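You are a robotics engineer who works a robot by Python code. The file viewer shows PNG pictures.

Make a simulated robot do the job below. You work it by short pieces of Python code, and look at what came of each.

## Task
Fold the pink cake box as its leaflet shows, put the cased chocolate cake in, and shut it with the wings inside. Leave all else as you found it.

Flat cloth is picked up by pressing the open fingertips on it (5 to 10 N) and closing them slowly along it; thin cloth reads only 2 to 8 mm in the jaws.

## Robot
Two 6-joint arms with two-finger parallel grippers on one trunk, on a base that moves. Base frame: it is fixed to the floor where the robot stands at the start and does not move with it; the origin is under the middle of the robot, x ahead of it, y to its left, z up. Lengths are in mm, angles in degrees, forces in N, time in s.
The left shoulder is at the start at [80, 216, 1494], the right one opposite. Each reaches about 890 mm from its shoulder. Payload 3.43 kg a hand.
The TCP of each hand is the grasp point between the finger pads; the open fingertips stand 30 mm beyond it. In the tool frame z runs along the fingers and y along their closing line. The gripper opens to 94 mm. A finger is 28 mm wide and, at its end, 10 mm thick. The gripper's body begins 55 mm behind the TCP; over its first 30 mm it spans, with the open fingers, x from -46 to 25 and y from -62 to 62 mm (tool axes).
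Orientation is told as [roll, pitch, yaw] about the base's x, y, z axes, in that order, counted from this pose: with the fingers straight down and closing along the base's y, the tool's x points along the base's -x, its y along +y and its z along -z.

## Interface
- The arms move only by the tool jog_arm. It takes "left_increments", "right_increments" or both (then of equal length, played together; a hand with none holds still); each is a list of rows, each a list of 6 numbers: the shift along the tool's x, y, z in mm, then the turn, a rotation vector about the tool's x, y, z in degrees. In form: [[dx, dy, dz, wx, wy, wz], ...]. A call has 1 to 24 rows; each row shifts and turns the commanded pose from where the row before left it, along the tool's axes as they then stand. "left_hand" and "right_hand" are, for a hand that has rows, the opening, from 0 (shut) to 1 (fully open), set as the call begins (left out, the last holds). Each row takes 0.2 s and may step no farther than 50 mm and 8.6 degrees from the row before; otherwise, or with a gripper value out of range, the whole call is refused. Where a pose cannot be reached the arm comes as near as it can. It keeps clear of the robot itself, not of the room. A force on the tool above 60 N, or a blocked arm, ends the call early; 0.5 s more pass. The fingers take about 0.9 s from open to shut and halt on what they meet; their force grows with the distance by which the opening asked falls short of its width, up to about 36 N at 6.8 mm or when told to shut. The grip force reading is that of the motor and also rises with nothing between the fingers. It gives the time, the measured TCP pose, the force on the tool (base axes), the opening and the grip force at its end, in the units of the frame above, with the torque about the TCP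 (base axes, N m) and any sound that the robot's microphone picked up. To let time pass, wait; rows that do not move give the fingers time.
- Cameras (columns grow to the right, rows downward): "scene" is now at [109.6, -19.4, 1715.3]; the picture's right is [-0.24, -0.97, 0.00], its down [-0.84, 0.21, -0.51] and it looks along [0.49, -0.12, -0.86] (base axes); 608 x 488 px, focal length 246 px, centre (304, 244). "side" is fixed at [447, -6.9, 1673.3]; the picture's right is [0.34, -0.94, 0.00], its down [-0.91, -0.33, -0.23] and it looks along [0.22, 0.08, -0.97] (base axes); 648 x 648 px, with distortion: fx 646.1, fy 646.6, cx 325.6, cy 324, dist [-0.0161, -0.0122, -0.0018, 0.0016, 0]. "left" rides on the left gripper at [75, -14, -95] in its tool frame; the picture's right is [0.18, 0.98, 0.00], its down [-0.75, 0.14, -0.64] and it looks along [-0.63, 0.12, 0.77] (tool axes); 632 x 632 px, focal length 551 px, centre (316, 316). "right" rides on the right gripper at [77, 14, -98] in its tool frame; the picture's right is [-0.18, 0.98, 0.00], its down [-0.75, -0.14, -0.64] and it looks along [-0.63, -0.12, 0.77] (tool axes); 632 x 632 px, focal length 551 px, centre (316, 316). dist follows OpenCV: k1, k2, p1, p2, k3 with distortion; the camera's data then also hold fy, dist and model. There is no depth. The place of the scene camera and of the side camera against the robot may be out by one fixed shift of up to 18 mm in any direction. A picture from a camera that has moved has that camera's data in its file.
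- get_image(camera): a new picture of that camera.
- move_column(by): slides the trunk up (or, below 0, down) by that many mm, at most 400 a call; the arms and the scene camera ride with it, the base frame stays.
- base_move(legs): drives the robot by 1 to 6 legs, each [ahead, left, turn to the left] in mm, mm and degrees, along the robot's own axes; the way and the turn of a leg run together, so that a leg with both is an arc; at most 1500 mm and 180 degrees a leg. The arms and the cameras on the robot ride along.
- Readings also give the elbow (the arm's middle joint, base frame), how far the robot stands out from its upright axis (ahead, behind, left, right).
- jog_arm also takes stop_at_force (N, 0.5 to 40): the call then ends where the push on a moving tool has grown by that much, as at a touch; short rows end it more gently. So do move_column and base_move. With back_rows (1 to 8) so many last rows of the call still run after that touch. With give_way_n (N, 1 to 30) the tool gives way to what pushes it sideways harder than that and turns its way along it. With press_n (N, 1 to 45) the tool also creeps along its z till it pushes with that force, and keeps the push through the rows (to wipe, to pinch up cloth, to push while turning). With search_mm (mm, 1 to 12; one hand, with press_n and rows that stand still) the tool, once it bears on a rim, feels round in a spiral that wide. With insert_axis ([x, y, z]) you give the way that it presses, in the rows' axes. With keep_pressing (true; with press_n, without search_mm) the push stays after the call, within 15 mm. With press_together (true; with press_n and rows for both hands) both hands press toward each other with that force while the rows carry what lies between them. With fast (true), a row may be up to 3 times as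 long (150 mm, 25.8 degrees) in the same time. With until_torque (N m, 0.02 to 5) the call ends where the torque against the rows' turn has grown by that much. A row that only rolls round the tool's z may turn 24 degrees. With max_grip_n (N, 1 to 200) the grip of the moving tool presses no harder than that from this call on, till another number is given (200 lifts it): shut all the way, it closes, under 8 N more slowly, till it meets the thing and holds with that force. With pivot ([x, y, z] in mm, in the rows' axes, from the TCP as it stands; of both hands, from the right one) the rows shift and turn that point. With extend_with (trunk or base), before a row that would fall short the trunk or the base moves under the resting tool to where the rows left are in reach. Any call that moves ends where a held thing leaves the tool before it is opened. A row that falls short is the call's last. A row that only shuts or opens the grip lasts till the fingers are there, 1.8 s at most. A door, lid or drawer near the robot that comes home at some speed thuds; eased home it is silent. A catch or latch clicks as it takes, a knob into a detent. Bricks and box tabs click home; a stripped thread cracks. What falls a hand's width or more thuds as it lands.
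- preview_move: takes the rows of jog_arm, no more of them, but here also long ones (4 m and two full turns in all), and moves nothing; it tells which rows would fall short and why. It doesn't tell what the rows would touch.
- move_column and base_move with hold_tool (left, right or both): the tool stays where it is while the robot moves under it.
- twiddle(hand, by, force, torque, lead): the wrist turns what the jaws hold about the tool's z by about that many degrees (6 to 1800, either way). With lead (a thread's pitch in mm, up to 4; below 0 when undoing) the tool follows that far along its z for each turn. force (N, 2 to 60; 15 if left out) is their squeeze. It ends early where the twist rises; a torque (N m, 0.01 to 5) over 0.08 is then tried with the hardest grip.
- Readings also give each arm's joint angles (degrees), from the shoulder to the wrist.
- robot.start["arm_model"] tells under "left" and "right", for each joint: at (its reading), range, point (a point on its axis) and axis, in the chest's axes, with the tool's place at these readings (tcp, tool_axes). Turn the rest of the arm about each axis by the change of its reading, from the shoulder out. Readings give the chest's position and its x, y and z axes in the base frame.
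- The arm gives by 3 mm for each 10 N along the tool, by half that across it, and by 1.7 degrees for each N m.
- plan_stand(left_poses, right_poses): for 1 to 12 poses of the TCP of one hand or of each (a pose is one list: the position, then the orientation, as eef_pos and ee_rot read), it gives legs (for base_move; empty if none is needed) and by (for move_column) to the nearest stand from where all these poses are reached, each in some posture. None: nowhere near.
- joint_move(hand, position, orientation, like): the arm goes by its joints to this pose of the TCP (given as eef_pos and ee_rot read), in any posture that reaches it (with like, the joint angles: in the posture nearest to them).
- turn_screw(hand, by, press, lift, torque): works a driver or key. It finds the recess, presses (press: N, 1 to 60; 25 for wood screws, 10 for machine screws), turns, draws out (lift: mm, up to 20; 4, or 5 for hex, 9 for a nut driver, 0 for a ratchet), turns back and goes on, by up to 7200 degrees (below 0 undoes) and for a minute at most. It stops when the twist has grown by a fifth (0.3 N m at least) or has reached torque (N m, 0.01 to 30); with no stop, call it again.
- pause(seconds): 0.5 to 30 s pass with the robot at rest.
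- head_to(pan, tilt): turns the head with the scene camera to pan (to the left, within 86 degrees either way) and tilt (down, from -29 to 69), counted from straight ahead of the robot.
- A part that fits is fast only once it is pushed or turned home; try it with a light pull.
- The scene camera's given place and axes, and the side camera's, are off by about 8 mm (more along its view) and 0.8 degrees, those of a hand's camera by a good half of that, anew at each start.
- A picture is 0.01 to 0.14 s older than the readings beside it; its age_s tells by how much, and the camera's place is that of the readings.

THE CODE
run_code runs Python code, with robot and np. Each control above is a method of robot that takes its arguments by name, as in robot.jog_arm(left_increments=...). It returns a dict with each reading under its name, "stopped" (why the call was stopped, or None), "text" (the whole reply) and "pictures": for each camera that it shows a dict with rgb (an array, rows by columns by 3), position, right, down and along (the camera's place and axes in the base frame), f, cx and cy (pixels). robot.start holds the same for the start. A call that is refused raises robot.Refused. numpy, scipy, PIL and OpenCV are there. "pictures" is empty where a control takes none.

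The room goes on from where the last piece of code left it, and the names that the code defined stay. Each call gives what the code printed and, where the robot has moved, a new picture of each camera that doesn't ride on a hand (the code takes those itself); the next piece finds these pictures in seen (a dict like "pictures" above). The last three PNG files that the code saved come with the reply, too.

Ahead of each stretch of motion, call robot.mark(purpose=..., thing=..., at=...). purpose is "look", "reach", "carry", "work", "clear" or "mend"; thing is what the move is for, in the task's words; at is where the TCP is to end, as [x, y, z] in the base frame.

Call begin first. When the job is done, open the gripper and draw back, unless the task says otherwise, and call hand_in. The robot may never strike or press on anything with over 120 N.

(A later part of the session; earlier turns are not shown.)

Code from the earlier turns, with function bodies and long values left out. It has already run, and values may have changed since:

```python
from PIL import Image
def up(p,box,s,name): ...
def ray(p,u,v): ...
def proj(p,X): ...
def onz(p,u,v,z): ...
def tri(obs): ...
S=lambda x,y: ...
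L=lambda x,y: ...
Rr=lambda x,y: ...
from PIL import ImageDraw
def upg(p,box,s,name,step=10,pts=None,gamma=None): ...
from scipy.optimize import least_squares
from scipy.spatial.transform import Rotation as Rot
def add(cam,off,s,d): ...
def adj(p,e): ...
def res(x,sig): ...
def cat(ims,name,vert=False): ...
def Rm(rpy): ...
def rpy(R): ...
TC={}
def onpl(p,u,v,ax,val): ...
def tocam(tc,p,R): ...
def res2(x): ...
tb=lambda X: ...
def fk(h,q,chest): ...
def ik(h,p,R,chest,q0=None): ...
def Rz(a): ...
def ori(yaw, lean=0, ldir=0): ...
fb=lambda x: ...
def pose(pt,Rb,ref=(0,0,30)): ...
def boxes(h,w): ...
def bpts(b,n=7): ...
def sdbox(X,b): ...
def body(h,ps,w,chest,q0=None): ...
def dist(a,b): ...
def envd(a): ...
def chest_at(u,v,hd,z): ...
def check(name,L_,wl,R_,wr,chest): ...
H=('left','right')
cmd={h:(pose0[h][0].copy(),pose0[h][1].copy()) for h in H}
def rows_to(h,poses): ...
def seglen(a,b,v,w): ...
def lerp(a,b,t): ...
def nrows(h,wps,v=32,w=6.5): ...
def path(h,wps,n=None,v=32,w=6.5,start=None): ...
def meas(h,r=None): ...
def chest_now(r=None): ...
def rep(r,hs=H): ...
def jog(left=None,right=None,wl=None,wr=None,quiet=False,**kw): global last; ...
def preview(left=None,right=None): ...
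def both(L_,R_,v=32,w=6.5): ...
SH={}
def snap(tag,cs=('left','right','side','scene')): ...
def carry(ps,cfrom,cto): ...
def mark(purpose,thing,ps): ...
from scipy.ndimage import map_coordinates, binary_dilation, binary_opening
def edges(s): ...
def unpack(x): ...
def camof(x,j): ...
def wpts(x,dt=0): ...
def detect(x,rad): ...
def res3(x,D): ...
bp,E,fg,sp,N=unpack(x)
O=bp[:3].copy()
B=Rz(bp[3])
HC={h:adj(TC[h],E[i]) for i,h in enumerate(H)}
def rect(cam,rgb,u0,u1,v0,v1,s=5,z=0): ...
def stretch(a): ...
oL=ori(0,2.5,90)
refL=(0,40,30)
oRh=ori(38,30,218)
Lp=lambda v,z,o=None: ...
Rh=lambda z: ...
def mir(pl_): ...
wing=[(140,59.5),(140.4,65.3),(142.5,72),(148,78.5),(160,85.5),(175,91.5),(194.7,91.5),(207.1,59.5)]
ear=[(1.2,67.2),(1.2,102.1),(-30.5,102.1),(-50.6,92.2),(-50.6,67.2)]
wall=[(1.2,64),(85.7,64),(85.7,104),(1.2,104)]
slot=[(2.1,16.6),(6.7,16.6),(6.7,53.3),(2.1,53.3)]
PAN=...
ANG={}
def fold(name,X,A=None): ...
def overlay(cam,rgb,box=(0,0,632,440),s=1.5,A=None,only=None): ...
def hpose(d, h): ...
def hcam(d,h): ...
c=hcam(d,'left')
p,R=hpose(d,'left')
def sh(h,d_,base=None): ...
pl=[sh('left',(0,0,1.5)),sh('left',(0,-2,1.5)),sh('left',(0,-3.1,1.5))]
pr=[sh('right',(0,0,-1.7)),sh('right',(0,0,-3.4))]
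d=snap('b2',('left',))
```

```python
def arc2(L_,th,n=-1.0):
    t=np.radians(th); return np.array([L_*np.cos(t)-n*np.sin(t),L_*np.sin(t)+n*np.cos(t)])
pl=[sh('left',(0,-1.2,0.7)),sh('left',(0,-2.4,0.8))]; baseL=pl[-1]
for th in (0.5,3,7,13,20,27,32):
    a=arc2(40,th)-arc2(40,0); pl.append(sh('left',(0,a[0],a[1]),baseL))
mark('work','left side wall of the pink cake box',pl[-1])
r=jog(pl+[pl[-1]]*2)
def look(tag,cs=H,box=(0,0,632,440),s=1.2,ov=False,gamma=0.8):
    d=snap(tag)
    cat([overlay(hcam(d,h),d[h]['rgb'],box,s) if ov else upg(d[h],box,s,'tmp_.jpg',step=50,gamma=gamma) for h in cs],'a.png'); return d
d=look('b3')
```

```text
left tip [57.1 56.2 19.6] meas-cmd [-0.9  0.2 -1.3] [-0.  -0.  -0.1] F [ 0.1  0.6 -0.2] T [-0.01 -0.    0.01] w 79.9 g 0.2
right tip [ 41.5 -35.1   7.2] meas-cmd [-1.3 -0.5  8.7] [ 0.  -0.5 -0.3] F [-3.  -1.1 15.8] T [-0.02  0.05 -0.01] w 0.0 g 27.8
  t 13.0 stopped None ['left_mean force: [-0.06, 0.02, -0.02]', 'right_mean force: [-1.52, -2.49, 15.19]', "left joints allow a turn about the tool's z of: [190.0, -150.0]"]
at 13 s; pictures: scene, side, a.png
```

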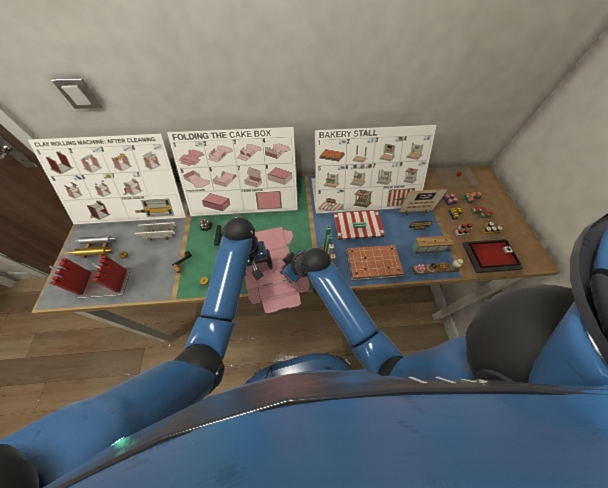

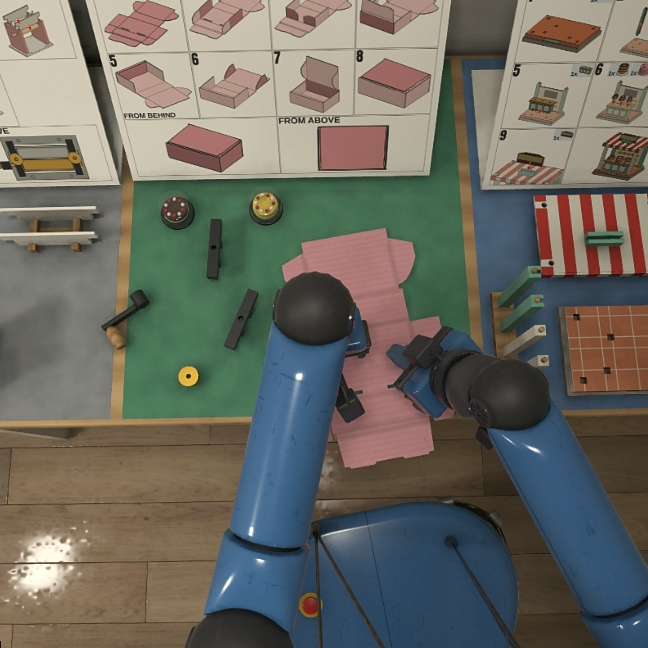

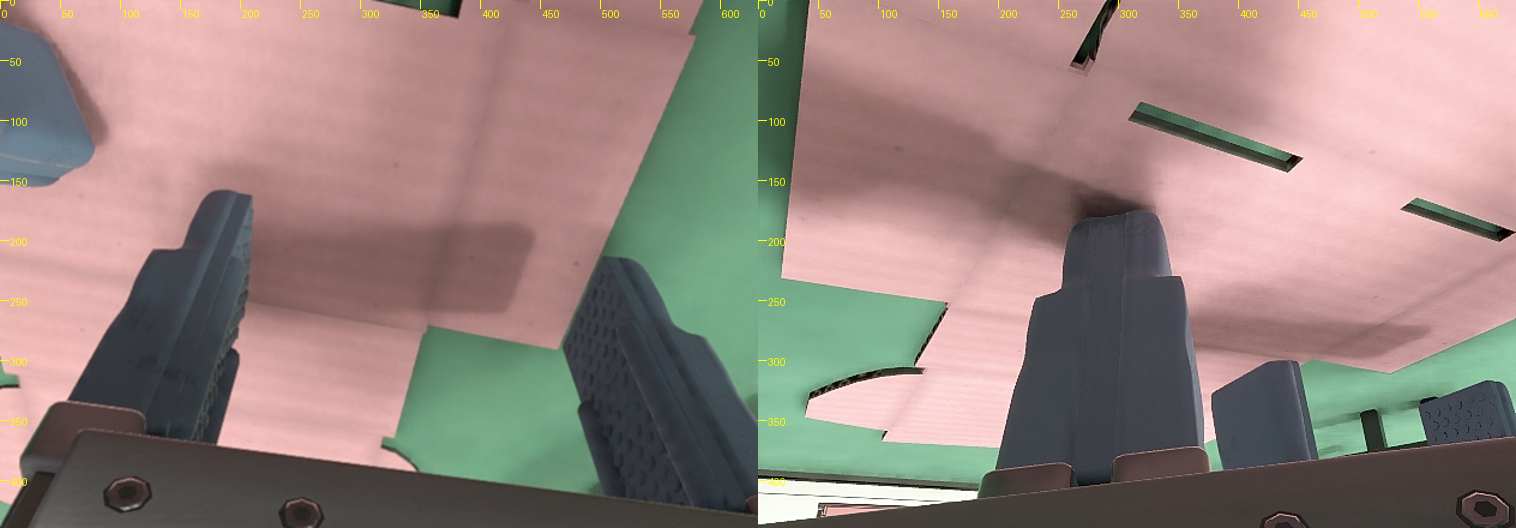

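```python
def model_samples(A=None,only=None,step=4):
    # free outline edges of the top face
    S_=[]
    Ed=edges(sp); nE=len(Ed)//2
    own=['inner','inner','inner','front','e','e','e','e','s','s','back','w','w','lid','lid','floor','floor','floor','floor','back','front']
    for i,(a,b) in enumerate(Ed):
        k=own[i%nE]; k=k+('L' if i<nE else 'R') if len(k)==1 else k
        if only is not None and k not in only: continue
        Ln=np.linalg.norm(b-a)
        for t in (np.linspace(2.5/Ln,1-2.5/Ln,max(2,int(Ln/step))) if Ln>8 else [0.5]):
            S_.append(fold(k,[[*(a+(b-a)*t),0],[*(a+(b-a)*(t+0.01)),0]],A))
    return np.array(S_)
def find_edges(c,rgb,Wp,rad):
    im=rgb.astype(float)
    occ=binary_dilation(binary_opening((im[...,0]<135)&(im[...,2]>im[...,1]-4)&(im[...,2]>im[...,0]-4),iterations=5),iterations=9)
    a=proj(c,Wp[:,0]); b=proj(c,Wp[:,1]); tg=b-a; tg/=np.linalg.norm(tg,axis=1)[:,None]; nn=np.c_[tg[:,1],-tg[:,0]]
    ss=np.arange(-rad-2,rad+2.01,0.25); I=[];U=[]
    for i in range(len(a)):
        if not(rad+3<a[i,0]<im.shape[1]-rad-3 and rad+3<a[i,1]<im.shape[0]-rad-3) or occ[int(a[i,1]),int(a[i,0])]: continue
        q=a[i]+ss[:,None]*nn[i]-0.5; pr_=np.array([map_coordinates(im[...,k],[q[:,1],q[:,0]],order=1) for k in range(3)])
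        g=pr_[0,:-4]-pr_[0,4:]; k=6+np.argmax(g[6:-6])
        if g[k]<18 or not(pr_[0,k-5]>120 and pr_[0,k-5]>pr_[1,k-5]+12 and abs(pr_[1,k-5]-pr_[2,k-5])<16): continue
        wv=np.maximum(g[k-4:k+5]-g[k]*0.4,0); I.append(i); U.append(a[i]+nn[i]*(wv@ss[k-2:k+7])/wv.sum())
    return np.array(I,int),np.array(U).reshape(-1,2),nn[I]
def pnp(d,h,only=None,rads=(10,4,2),sig=(2,2,2,.2,.2,.3)):
    p,R=hpose(d,h); Wp=model_samples(only=only)@B.T+O; e=np.zeros(6)
    mk=lambda e:(p+e[:3],Rot.from_rotvec(np.radians(e[3:])).as_matrix()@R)
    for rad in rads:
        I,U,nn=find_edges(tocam(HC[h],*mk(e)),d[h]['rgb'],Wp,rad)
        s=least_squares(lambda e:np.r_[((proj(tocam(HC[h],*mk(e)),Wp[I,0])-U)*nn).sum(1)/0.5,e/np.array(sig)],e,loss='soft_l1'); e=s.x
    print(h,'pnp n',len(I),'res',np.median(np.abs(s.fun[:-6])).round(2),'shift',(e[:3]@B).round(2),(e[3:]@B).round(2))
    return mk(e)
for t in ('b1','b2','b3'):
    p,R=pnp(SH[t],'left'); print(t,'pad tip',tb(p+R@[0,40.2,30]),'inner',tb(p+R@[0,-40.2,30]),'cmd',tb(SH[t]['cmd']['left'][0]+SH[t]['cmd']['left'][1]@[0,40,30]))
for t in ('b1','b3'):
    p,R=pnp(SH[t],'right'); print(t,'tip',tb(p+R@[14,0,30]))
cat([upg(SH[t]['right'],(480,230,632,340),5,'tmp_.jpg',step=20,gamma=0.7) for t in('b1','b3')],'a.png')
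```

```text
left pnp n 41 res 0.15 shift [-0.33  0.77  1.86] [-0.04  0.1  -0.11]
b1 pad tip [ 56.89 107.22  -0.69] inner [56.58 26.87  2.25] cmd [ 58.  107.   -4.5]
left pnp n 44 res 0.17 shift [-0.04  0.93  2.41] [-0.08  0.04 -0.07]
b2 pad tip [ 56.27 105.47  -0.58] inner [55.88 25.13  2.52] cmd [ 58.  103.9  -3. ]
left pnp n 41 res 0.23 shift [0.36 0.49 1.85] [-0.03 -0.08 -0.05]
b3 pad tip [57.85 96.69 19.87] inner [57.57 16.36 23.42] cmd [58.   95.95 19.15]
right pnp n 123 res 0.44 shift [-0.42 -1.14  0.56] [ 0.11 -0.01  0.22]
b1 tip [ 31.91 -43.49   0.88]
right pnp n 132 res 0.5 shift [-0.26 -1.19  0.45] [-0.04 -0.    0.18]
b3 tip [ 32.13 -43.48   0.59]
at 13 s; pictures: a.png
```

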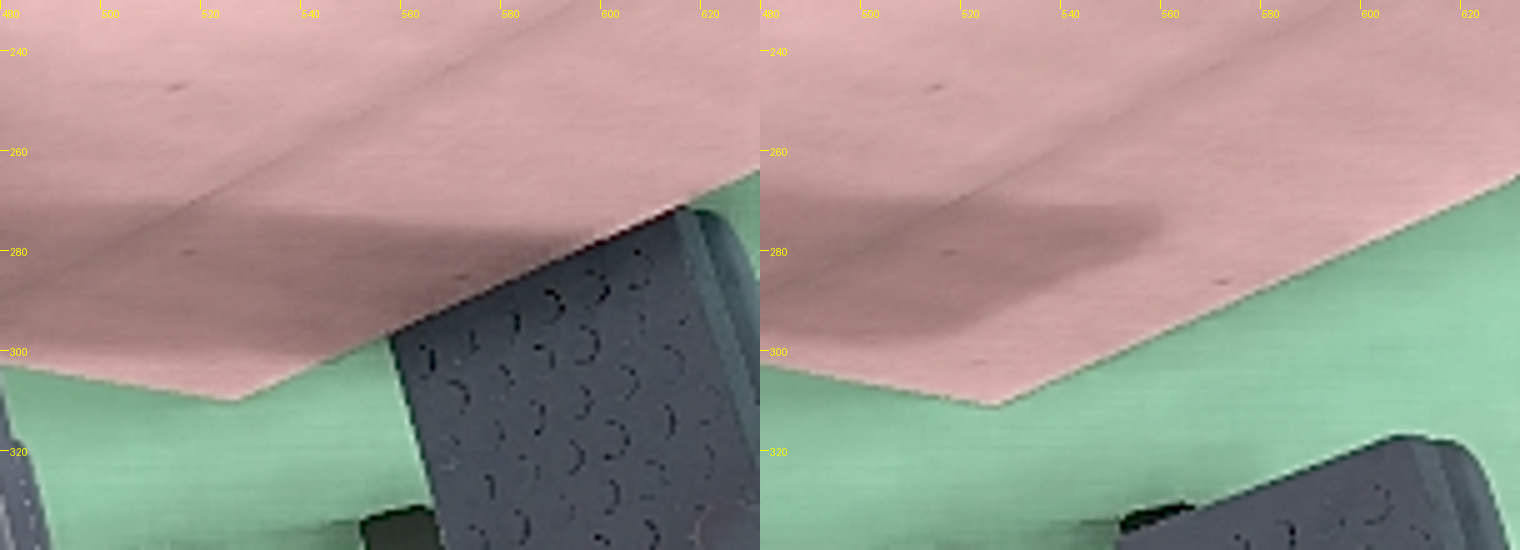

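```python
ims=[]
for t,box in (('b1',(590,255,632,300)),('b3',(590,302,632,347))):
    p,R=pnp(SH[t],'left'); c=tocam(HC['right'],*pnp(SH[t],'right'))
    pts=[p+R@q for q in [(14,40.2,30),(14,43.7,30),(14,50,30),(14,50,20),(14,40.2,20),(0,40.2,30)]]
    print(proj(c,pts)); ims.append(upg(SH[t]['right'],box,16,'tmp_.jpg',step=10,gamma=0.6,pts=proj(c,pts)))
cat(ims,'a.png')
ims=[]
for t,box in (('b1',(385,225,485,290)),('b3',(365,285,465,350))):
    p,R=pnp(SH[t],'left'); c=tocam(HC['right'],*pnp(SH[t],'right'))
    pts=[p+R@q for q in [(14,-40.2,30),(14,-43.7,30),(14,-50,30),(14,-50,20),(14,-40.2,20),(-14,-50,30)]]
    ims.append(upg(SH[t]['right'],box,7,'tmp_.jpg',step=10,gamma=0.6,pts=proj(c,pts)))
cat(ims,'b.png')
c=HC['right']; upg(SH['b3']['right'],(240,140,360,260),8,'c.png',gamma=0.55,pts=proj(c,[(14,0,30),(14,10,30),(14,-10,30),(14,0,5)]))
```

```text
left pnp n 41 res 0.15 shift [-0.33  0.77  1.86] [-0.04  0.1  -0.11]
right pnp n 123 res 0.44 shift [-0.42 -1.14  0.56] [ 0.11 -0.01  0.22]
[[615.81 272.32]
 [620.97 273.25]
 [630.05 274.9 ]
 [637.46 297.35]
 [623.17 295.22]
 [585.35 285.73]]
left pnp n 41 res 0.23 shift [0.36 0.49 1.85] [-0.03 -0.08 -0.05]
right pnp n 132 res 0.5 shift [-0.26 -1.19  0.45] [-0.04 -0.    0.18]
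[[611.89 319.01]
 [617.35 319.56]
 [626.96 320.54]
 [634.79 344.96]
 [619.67 343.98]
 [580.02 330.72]]
left pnp n 41 res 0.15 shift [-0.33  0.77  1.86] [-0.04  0.1  -0.11]
right pnp n 123 res 0.44 shift [-0.42 -1.14  0.56] [ 0.11 -0.01  0.22]
left pnp n 41 res 0.23 shift [0.36 0.49 1.85] [-0.03 -0.08 -0.05]
right pnp n 132 res 0.5 shift [-0.26 -1.19  0.45] [-0.04 -0.    0.18]
at 13 s; pictures: a.png, b.png, c.png
```

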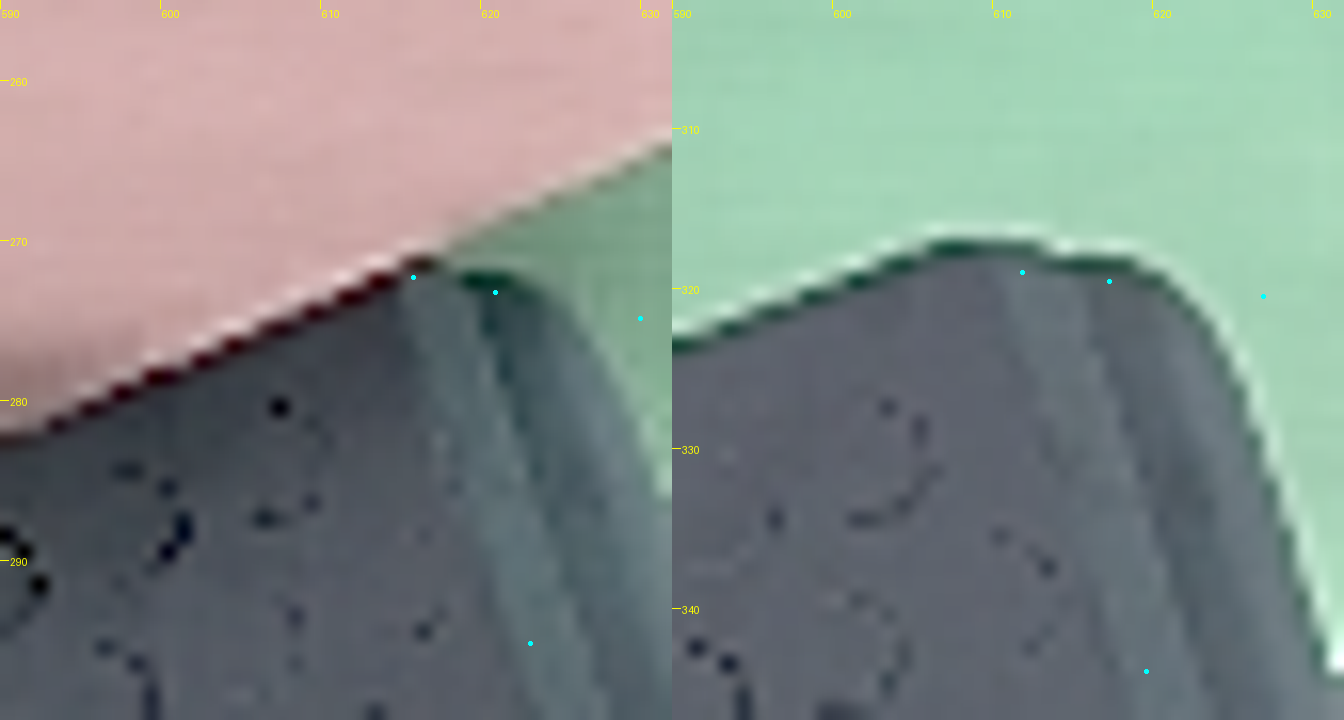

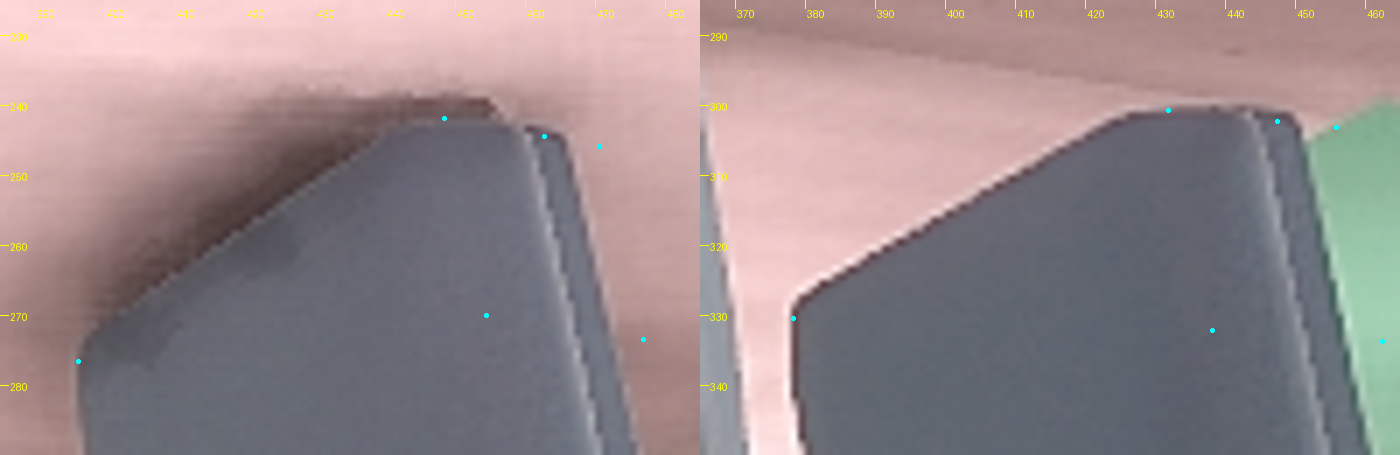

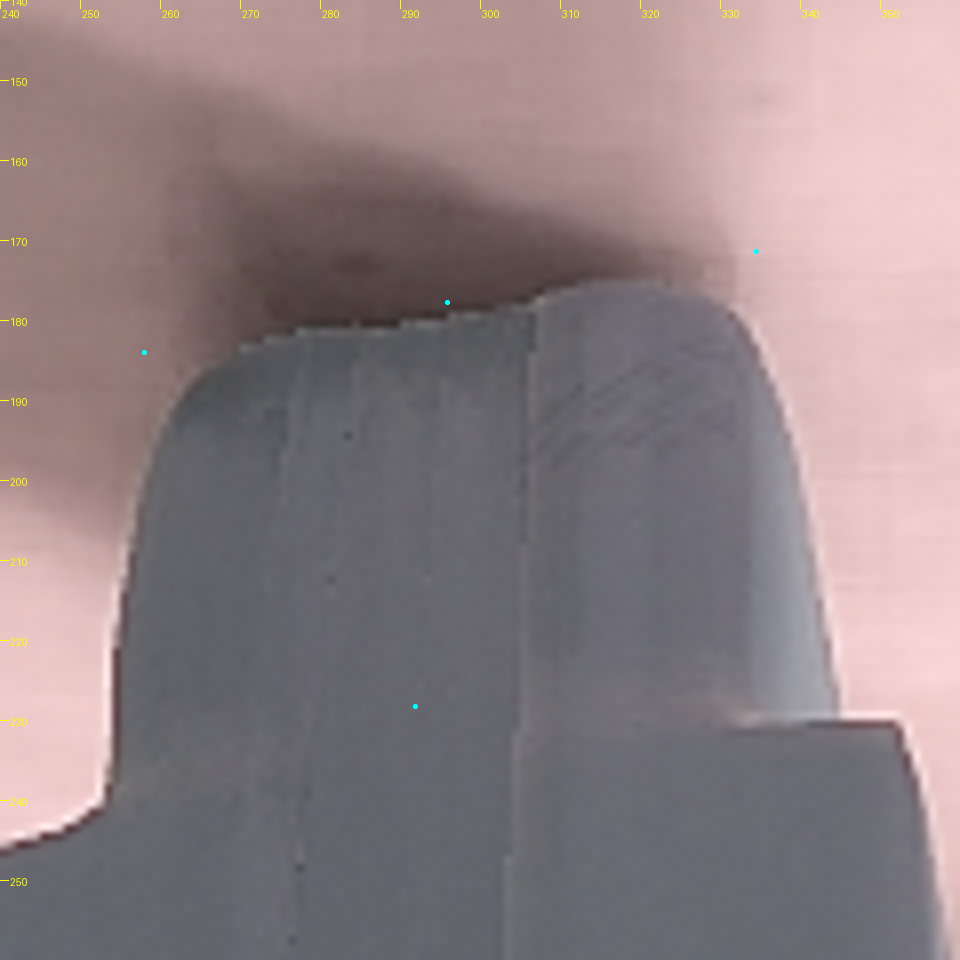

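```python
oL=ori(0,2.7,90)
pl=[Lp(101,16),Lp(106,8),Lp(105.5,1),Lp(105,-2),Lp(104,-3),Lp(102,-3),Lp(100,-3),Lp(98,-3)]
pr=[sh('right',(0,0,-z)) for z in (1.5,3,4.5)]
mark('mend','left side wall of the pink cake box',pl[-1])
r=jog(pl+[pl[-1]]*3,pr)
d=snap('b4',H)
p,R=pnp(d,'left'); print('pad tip',tb(p+R@[0,r['left_opening']/2+.2,30]))
cat([upg(d['left'],(420,180,560,340),4,'tmp_.jpg',gamma=0.6),upg(d['right'],(480,230,632,340),5,'tmp_.jpg',step=20,gamma=0.7)],'a.png')
```

```text
left tip [57.7 62.  -1.1] meas-cmd [-0.3  3.5  0.1] [0.7 0.  0.1] F [-1.  10.6  1.3] T [0.38 0.03 0.  ] w 81.4 g 5.2
right tip [ 41.5 -35.1   7.2] meas-cmd [-1.4 -0.4 13.1] [-0.1 -0.8 -0.3] F [-3.7 -5.4 25.4] T [-0.13  0.08 -0.01] w 0.0 g 27.6
  t 15.3 stopped None ['left_mean force: [-5.92, 8.39, 1.82]', 'right_mean force: [-0.53, -6.14, 25.16]', "left joints allow a turn about the tool's z of: [190.0, -150.0]", "right joints allow a turn about the tool's z of: [190.0, -150.0]"]
left pnp n 44 res 0.21 shift [-0.97  1.08  1.42] [-0.18  0.01 -0.08]
pad tip [ 56.44 103.47  -0.99]
at 15 s; pictures: scene, side, a.png
```

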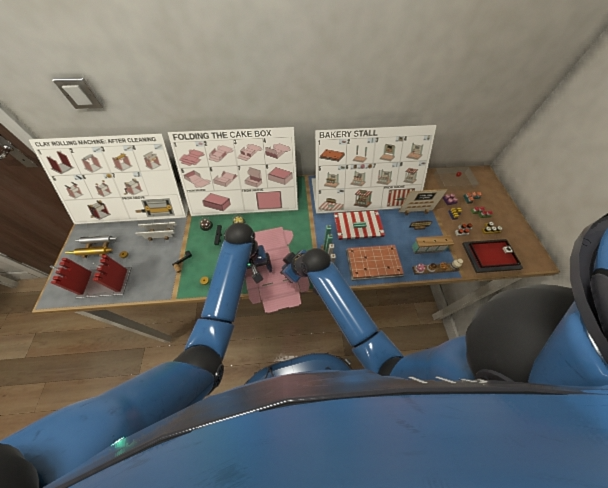

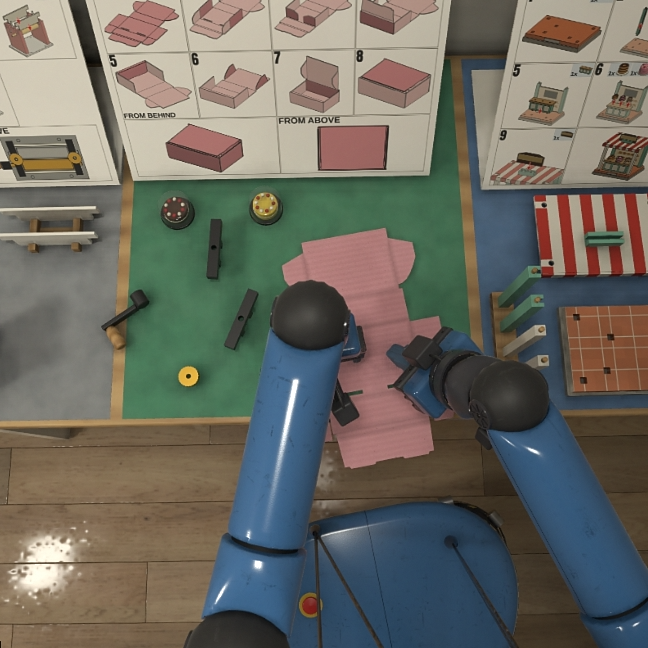

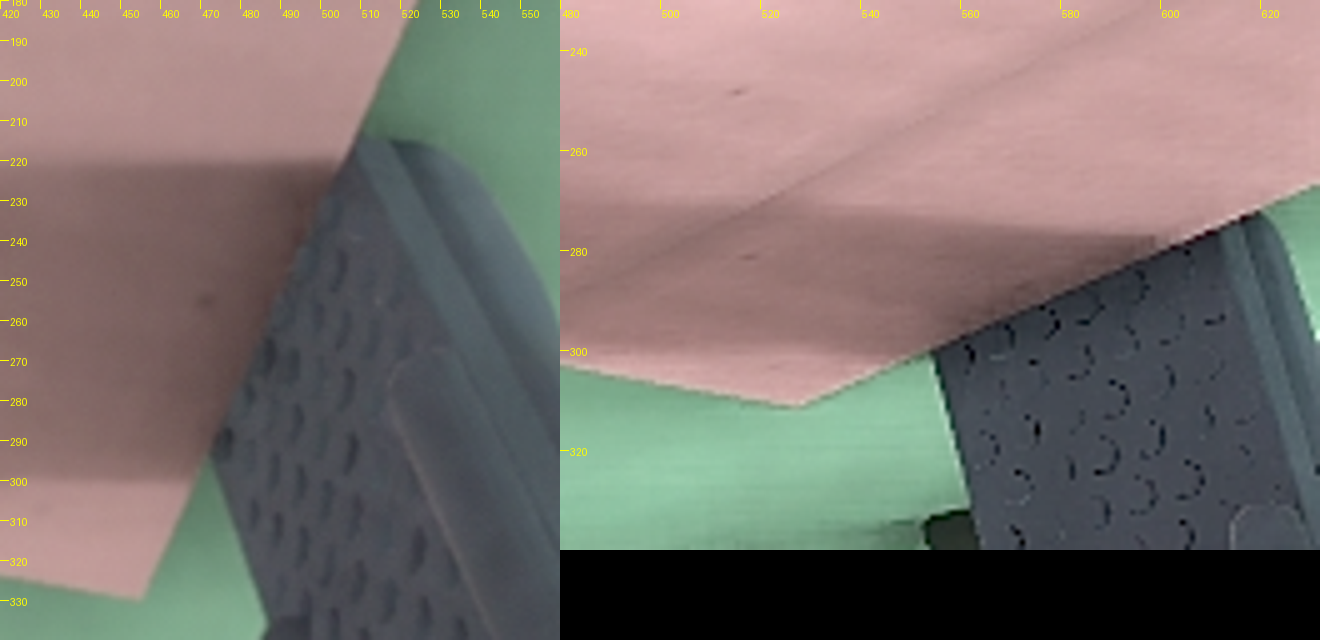

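```python
baseL=cmd['left']
def AL(th,out=0):
    a=arc2(40,th,0)-arc2(40,0,0); return sh('left',(0,a[0]+out,a[1]),baseL)
mark('work','left side wall of the pink cake box',AL(32))
r=jog([AL(t) for t in (2,6,12,18)])
if r['left_grip_force']>1.5:
    r=jog([AL(t,o) for t,o in ((24,0),(32,0.5),(40,1.5))])
d=look('b5')
```

```text
left tip [58.3 60.5  9.3] meas-cmd [ 0.2  4.1 -1.9] [ 0.6 -0.1 -0. ] F [ 0.9 10.6 -0.3] T [ 0.35 -0.02 -0.02] w 81.4 g 5.1
right tip [ 41.5 -35.2   7.2] meas-cmd [-1.4 -0.6 13.1] [-0.  -0.8 -0.2] F [-4.6 -4.6 24.9] T [-0.06  0.07 -0.03] w 0.0 g 28.2
  t 16.4 stopped None ["left joints allow a turn about the tool's z of: [190.0, -150.0]"]
left tip [56.6 52.1 24.9] meas-cmd [-1.5  1.6  0.3] [ 0.6 -0.1 -0. ] F [-0.1  6.9  1.2] T [ 0.32 -0.   -0.08] w 80.8 g 3.3
right tip [ 41.5 -35.2   7.2] meas-cmd [-1.5 -0.7 13.1] [ 0.  -0.7 -0.3] F [-3.5 -3.9 24.4] T [-0.12  0.06  0.  ] w 0.0 g 28.1
  t 17.4 stopped None ["left joints allow a turn about the tool's z of: [190.0, -140.0]"]
at 18 s; pictures: scene, side, a.png
```

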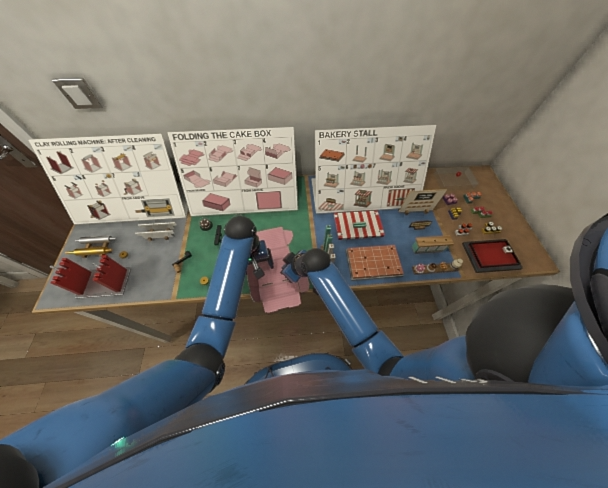

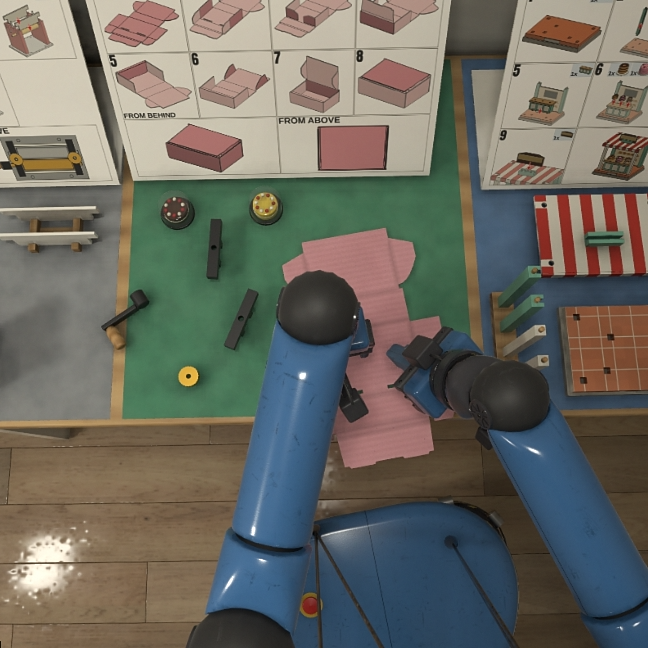

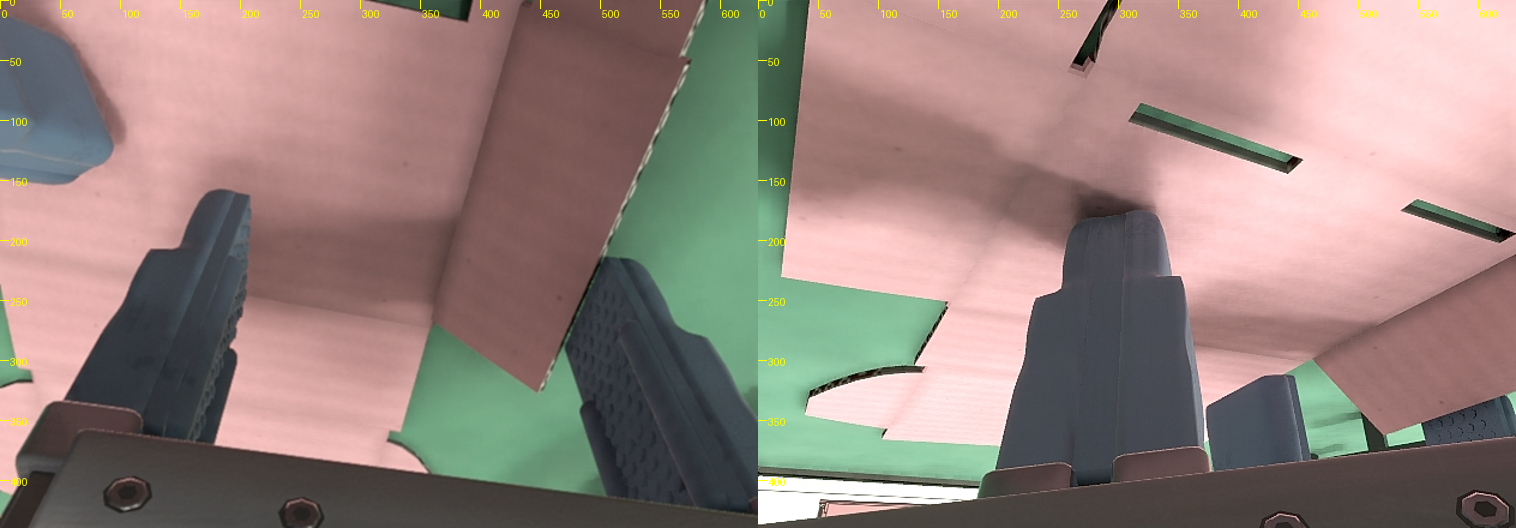

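```python
def wallpose(sg,th,rho,lean,w=80,u=58,hv=64):
    t=np.radians(th); return pose((u,sg*(hv+rho*np.cos(t)),-1.5+rho*np.sin(t)),ori(0,lean,sg*90),(0,sg*w/2,30))
def boxes(h,w):
    cy=-20 if h=='left' else 16
    return [((-14,14),(w/2,w/2+10),(5,31)),((-14,14),(-w/2-10,-w/2),(5,31)),((-15,15),(w/2,w/2+15),(-60,5)),((-15,15),(-w/2-15,-w/2),(-60,5)),
            ((-26,26),(-50,50),(-112,-55)),((-46,-25),(-21,21),(-100,-58)),((25,104),(cy-17,cy+17),(-130,-90))]
Rnow=meas('right'); ch=chest_now()
seq=[(50,35.6,6),(59,35.6,11),(69,36,17),(79,36.5,23),(89,36.5,28),(99,36.3,31),(107,36,32),(112,36,32)]
for th,rho,ln in seq[1::2]: check(th,wallpose(1,th,rho,ln),80,Rnow,0,ch)
pl=[wallpose(1,*q) for q in seq]; pv=preview(pl)
```

```text
59: gap 22 | L ('bar1', 65) low 111 q [-20.  12.  91.  10. -99.  22.] e0 m16 | R ('posts', 30) low 57 q [-17.  -8. 104.  11. -67. -23.] e0 m43
79: gap 26 | L ('bar1', 71) low 109 q [-15.  10.  93.  22. -97.  19.] e0 m18 | R ('posts', 30) low 57 q [-17.  -8. 104.  11. -67. -23.] e0 m43
99: gap 22 | L ('bar1', 77) low 102 q [-12.   9.  93.  30. -94.  17.] e0 m21 | R ('posts', 30) low 57 q [-17.  -8. 104.  11. -67. -23.] e0 m43
112: gap 18 | L ('bar1', 81) low 99 q [-13.   9.  92.  31. -93.  17.] e0 m22 | R ('posts', 30) low 57 q [-17.  -8. 104.  11. -67. -23.] e0 m43
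PREVIEW ['every row is in reach']
at 18 s; pictures: scene, side
```

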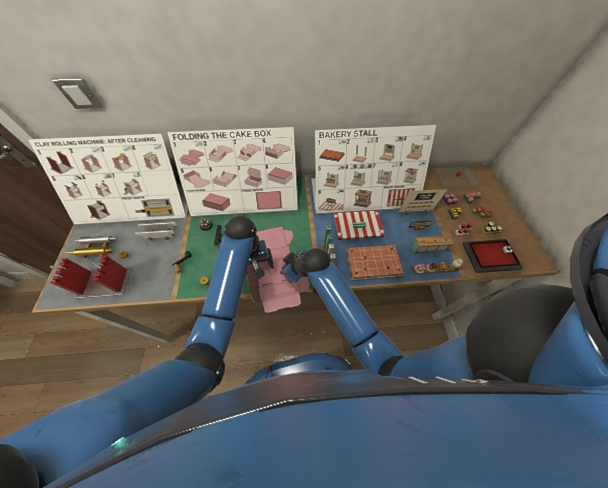

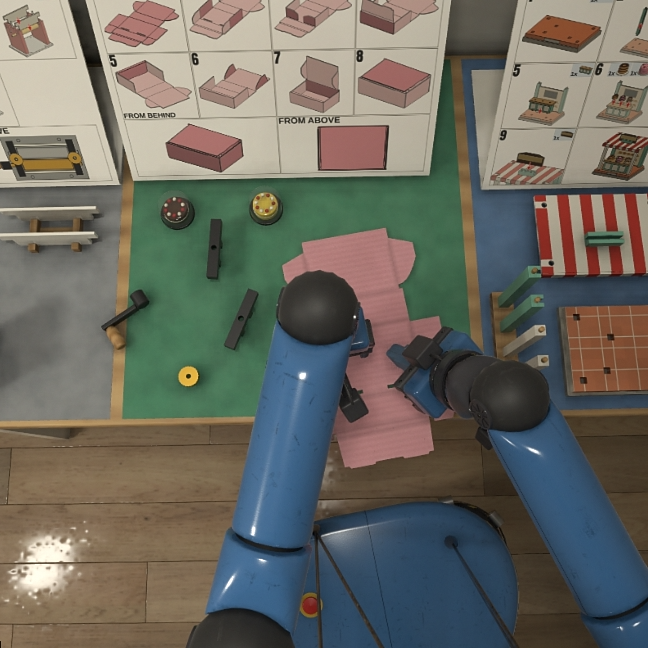

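```python
mark('work','left side wall of the pink cake box',pl[-1])
r=jog(pl)
d1=snap('b6')
pl=[wallpose(1,th,rho,32) for th,rho in ((106,37.5),(96,39.5),(86,42),(80,47))]
mark('clear','left side wall of the pink cake box',pl[-1])
r=jog(pl)
d2=snap('b7')
cat([upg(d1[h],(0,0,632,440),1.2,'tmp_.jpg',step=50,gamma=0.8) for h in H],'a.png')
cat([upg(d2[h],(0,0,632,440),1.2,'tmp_.jpg',step=50,gamma=0.8) for h in H],'b.png')
```

```text
left tip [56.5 16.1 54. ] meas-cmd [-1.5 -0.5  1. ] [ 0.1 -0.1 -0. ] F [1.4 2.4 1.6] T [ 0.09 -0.06 -0.02] w 79.9 g 0.3
right tip [ 41.6 -35.2   7.2] meas-cmd [-1.4 -0.7 13.1] [ 0.2 -0.8 -0.2] F [-4.2 -2.8 25. ] T [-0.02  0.02  0.  ] w 0.0 g 28.2
  t 19.4 stopped None ["left joints allow a turn about the tool's z of: [190.0, -150.0]"]
left tip [57.5 38.1 66.3] meas-cmd [-0.4 -0.1  0.3] [-0.  -0.1 -0.2] F [-0.4  0.3 -0.2] T [ 0.    0.02 -0.01] w 79.8 g 0.1
right tip [ 41.7 -35.3   7.2] meas-cmd [-1.3 -0.8 13.1] [ 0.2 -0.8 -0.2] F [-2.1 -2.4 25.1] T [ 0.02  0.03 -0.02] w 0.0 g 27.7
  t 21.1 stopped None ["left joints allow a turn about the tool's z of: [180.0, -150.0]"]
at 21 s; pictures: scene, side, a.png, b.png
```

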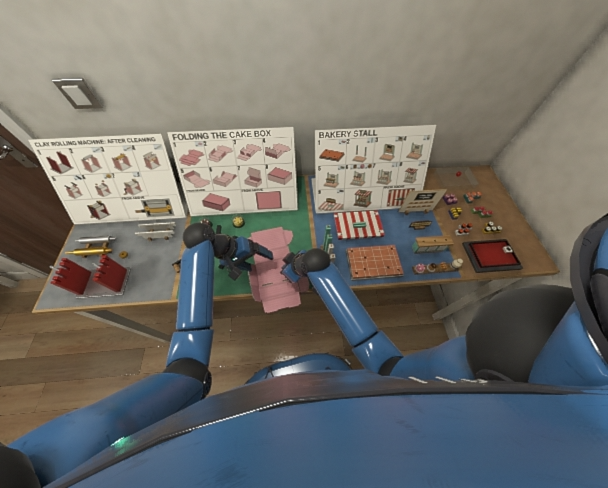

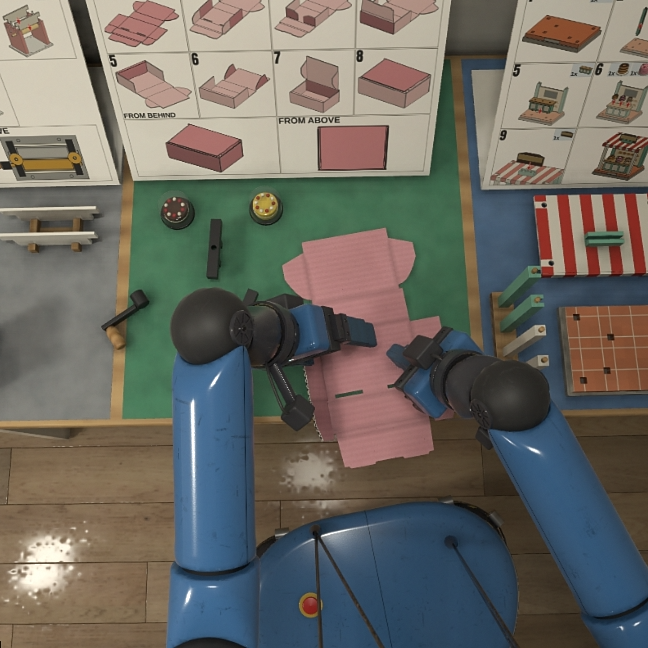

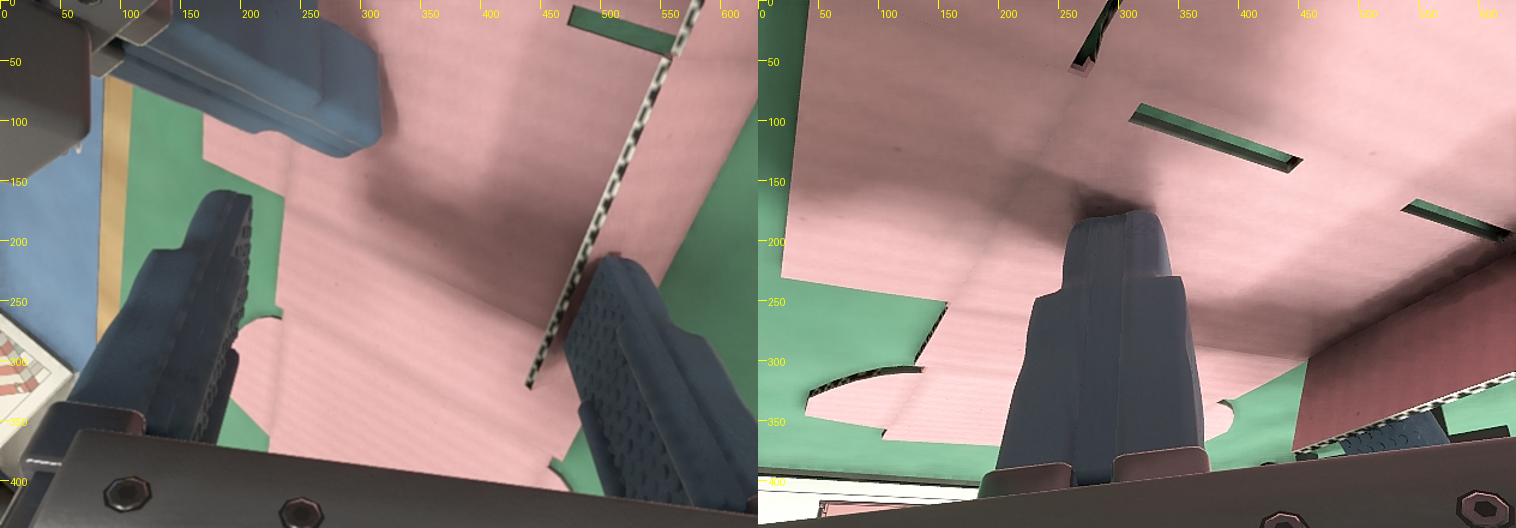

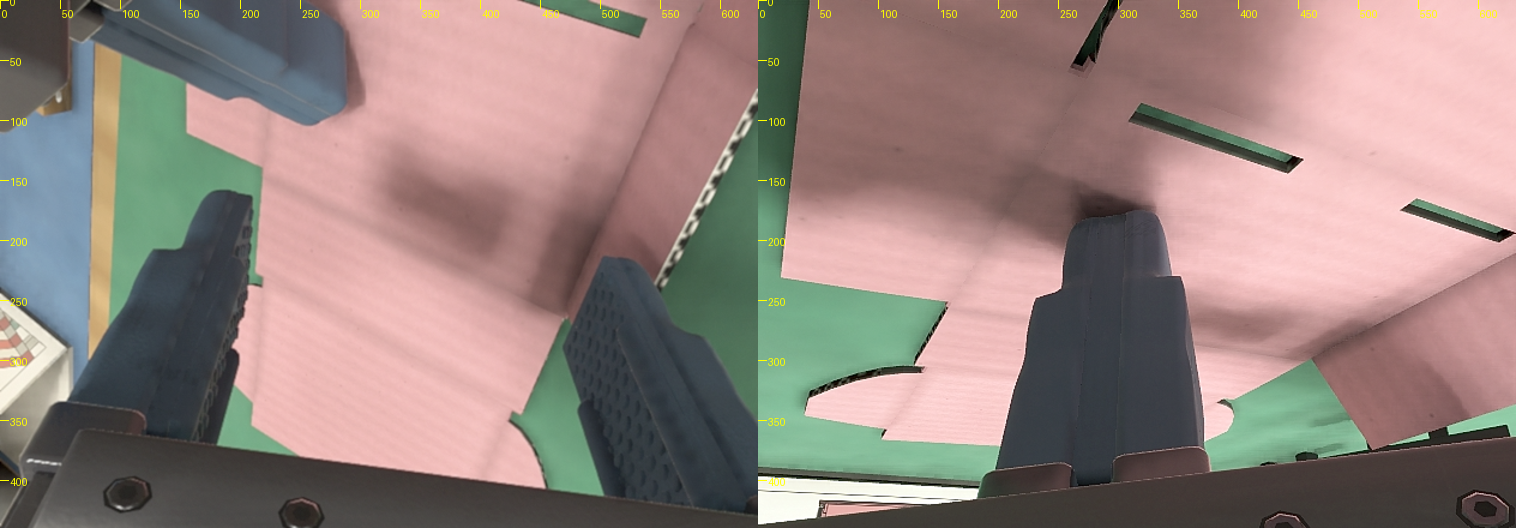

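```python
cR=tocam(HC['right'],*pnp(SH['b7'],'right',only=['floor','back','sR','wR','lid','eR']))
def fit_angle(cam,name,pt,uv,rng=(-10,200),A=None,var=None):
    A=dict(ANG if A is None else A); var=var or name; best=[]
    for a in np.arange(*rng,0.5):
        A[var]=a; best.append((np.linalg.norm(proj(cam,fold(name,[pt],A)@B.T+O)[0]-uv),a))
    e,a=min(best); return float(a),round(float(e),1)
for t,uv in (('b5',(1383,436)),('b6',(1292,451)),('b7',(1369,451))):
    print(t,fit_angle(cR,'sL',(85.7,104,0),np.array([(uv[0]-758)/1.2,uv[1]/1.2])))
d=snap('b8')
cat([upg(SH[t]['right'],(430,280,632,390),3.5,'tmp_.jpg',step=20,gamma=0.7) for t in('b7','b8')],'a.png')
print(d['r']['clock'])
```

```text
right pnp n 119 res 0.44 shift [-0.39 -0.67  0.03] [0.09 0.06 0.32]
b5 (42.5, 0.3)
b6 (113.0, 0.7)
b7 (58.0, 1.3)
21.1
at 21 s; pictures: a.png
```

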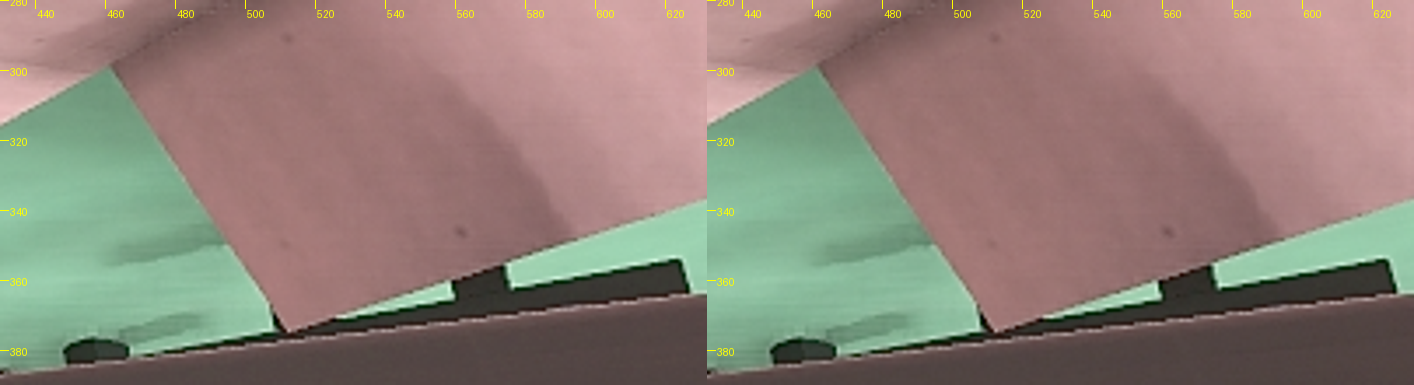

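```python
def tipcorners(w=0): return np.array([(sx*14,sy*(w/2+10),30.5) for sx in(-1,1) for sy in(-1,1)])
def push_pose(hinge,er,en,r,Rb,w=0,gap=0):
    # tip centre at radius r along er; leading corner on the panel's outer face (en = direction of folding)
    c=(tipcorners(w)-[0,0,30])@Rb.T
    return pose(np.array(hinge)+r*er-(1.5+gap+(c@en).max())*en,Rb)
def wallpush(sg,th,r,lean,u=58,hv=64,w=0):
    t=np.radians(th); return push_pose((u,sg*hv,-1.5),np.array([0,sg*np.cos(t),np.sin(t)]),np.array([0,-sg*np.sin(t),np.cos(t)]),r,ori(0,lean,sg*90),w)
o=ori(0,32,90)
pl=[pose((58,v,z),o) for v,z in((50,65),(72,62),(94,54),(104,40))]+[wallpush(1,50,42,32),wallpush(1,52,32,30)]+[wallpush(1,th,31,ln) for th,ln in((64,28),(80,26),(96,24),(108,22),(115,22))]
check('p',wallpush(1,150,29,22),0,Rnow,0,ch)
mark('work','left side wall of the pink cake box',wallpush(1,145,29,22))
r=jog(pl+[pl[-1]]*3,wl=0)
def mf(r,h): 
    return (np.array(r.get(h+'_mean force',r[h+'_force']))@B).round(2)
print(mf(r,'left'))
for i in range(2):
    r=last=robot.pause(seconds=1.0); print(r['clock'],mf(r,'left'))
```

```text
p: gap 48 | L ('bar1', 64) low 76 q [-14.  10.  88.  21. -92.  17.] e0 m23 | R ('posts', 30) low 57 q [-17.  -8. 104.  11. -67. -23.] e0 m43
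left tip [57.5 58.2 29.1] meas-cmd [-0.6 -0.6 -1.2] [ 0.1 -0.2  0.1] F [0.6 2.2 0. ] T [ 0.06 -0.01  0.01] w 0.0 g 19.0
right tip [ 41.7 -35.2   7.2] meas-cmd [-1.2 -0.7 13.1] [ 0.2 -0.8 -0.2] F [-4.2 -3.4 25.1] T [-0.08  0.1  -0.01] w 0.0 g 27.8
  t 24.0 stopped None ['left_mean force: [-1.62, 1.41, -0.35]', 'right_mean force: [-0.96, -4.16, 25.44]', "left joints allow a turn about the tool's z of: [180.0, -150.0]"]
[-0.68  2.04 -0.35]
25.0 [0.22 1.76 0.14]
26.0 [0.81 1.6  0.45]
at 26 s; pictures: scene, side
```

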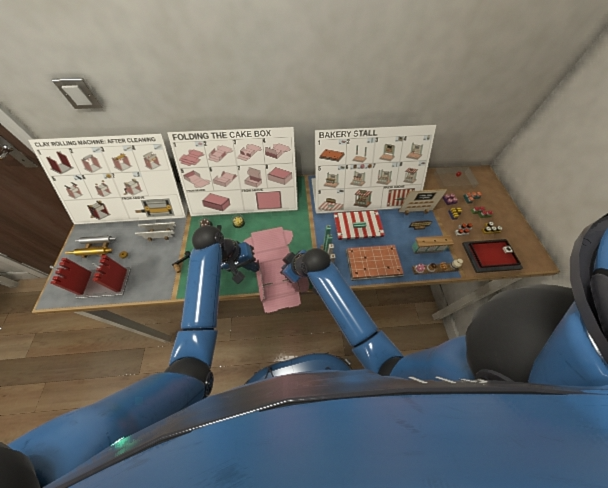

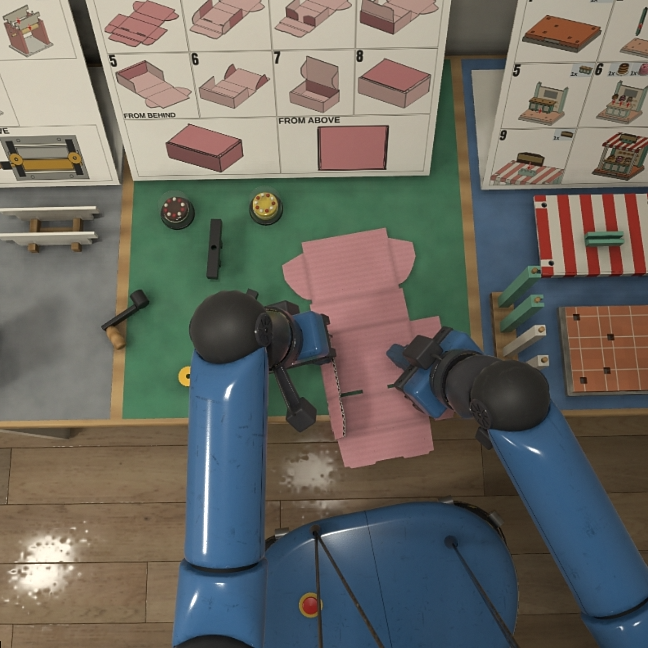

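```python
pl=[wallpush(1,th,rr,22) for th,rr in((122,30.5),(130,30),(138,30),(144,30),(149,30))]
r=jog(pl+[pl[-1]]*2,stop_at_force=8); print(mf(r,'left'))
d1=snap('b9')
if not r['stopped']:
    pl=[wallpush(1,th,29,22) for th in(140,122,102,84,72)]
    mark('clear','left side wall of the pink cake box',pl[-1])
    r=jog(pl)
d2=snap('b10')
cat([upg(d_['right'],(350,230,632,400),2.6,'tmp_.jpg',step=20,gamma=0.8) for d_ in (d1,d2)],'a.png')
cat([upg(d_['left'],(0,0,632,440),1.2,'tmp_.jpg',step=50,gamma=0.8) for d_ in (d1,d2)],'b.png')
```

```text
left tip [59.8 42.6 19.2] meas-cmd [1.8 2.6 2.1] [-0.3 -0.1  0.2] F [0.8 1.8 2.1] T [ 0.01  0.   -0.01] w 0.0 g 18.8
right tip [ 43.8 -37.    6. ] meas-cmd [ 0.8 -2.3 11.9] [-0.1 -0.8 -0.3] F [0.5 0.1 3.5] T [-0.01 -0.02 -0.01] w 0.0 g 28.0
  t 27.8 stopped stopped in row 6 (left hand): the force on the tool changed by as much as was asked; the commanded pose now lies on the row's line, as far along as the tool got ["left joints allow a turn about the tool's z of: [180.0, -150.0]", "stopped in row 6 (left hand): the force on the tool changed by as much as was asked; the commanded pose now lies on the row's line, as far along as the tool got"]
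[0.85 1.82 2.1 ]
at 28 s; pictures: scene, side, a.png, b.png
```

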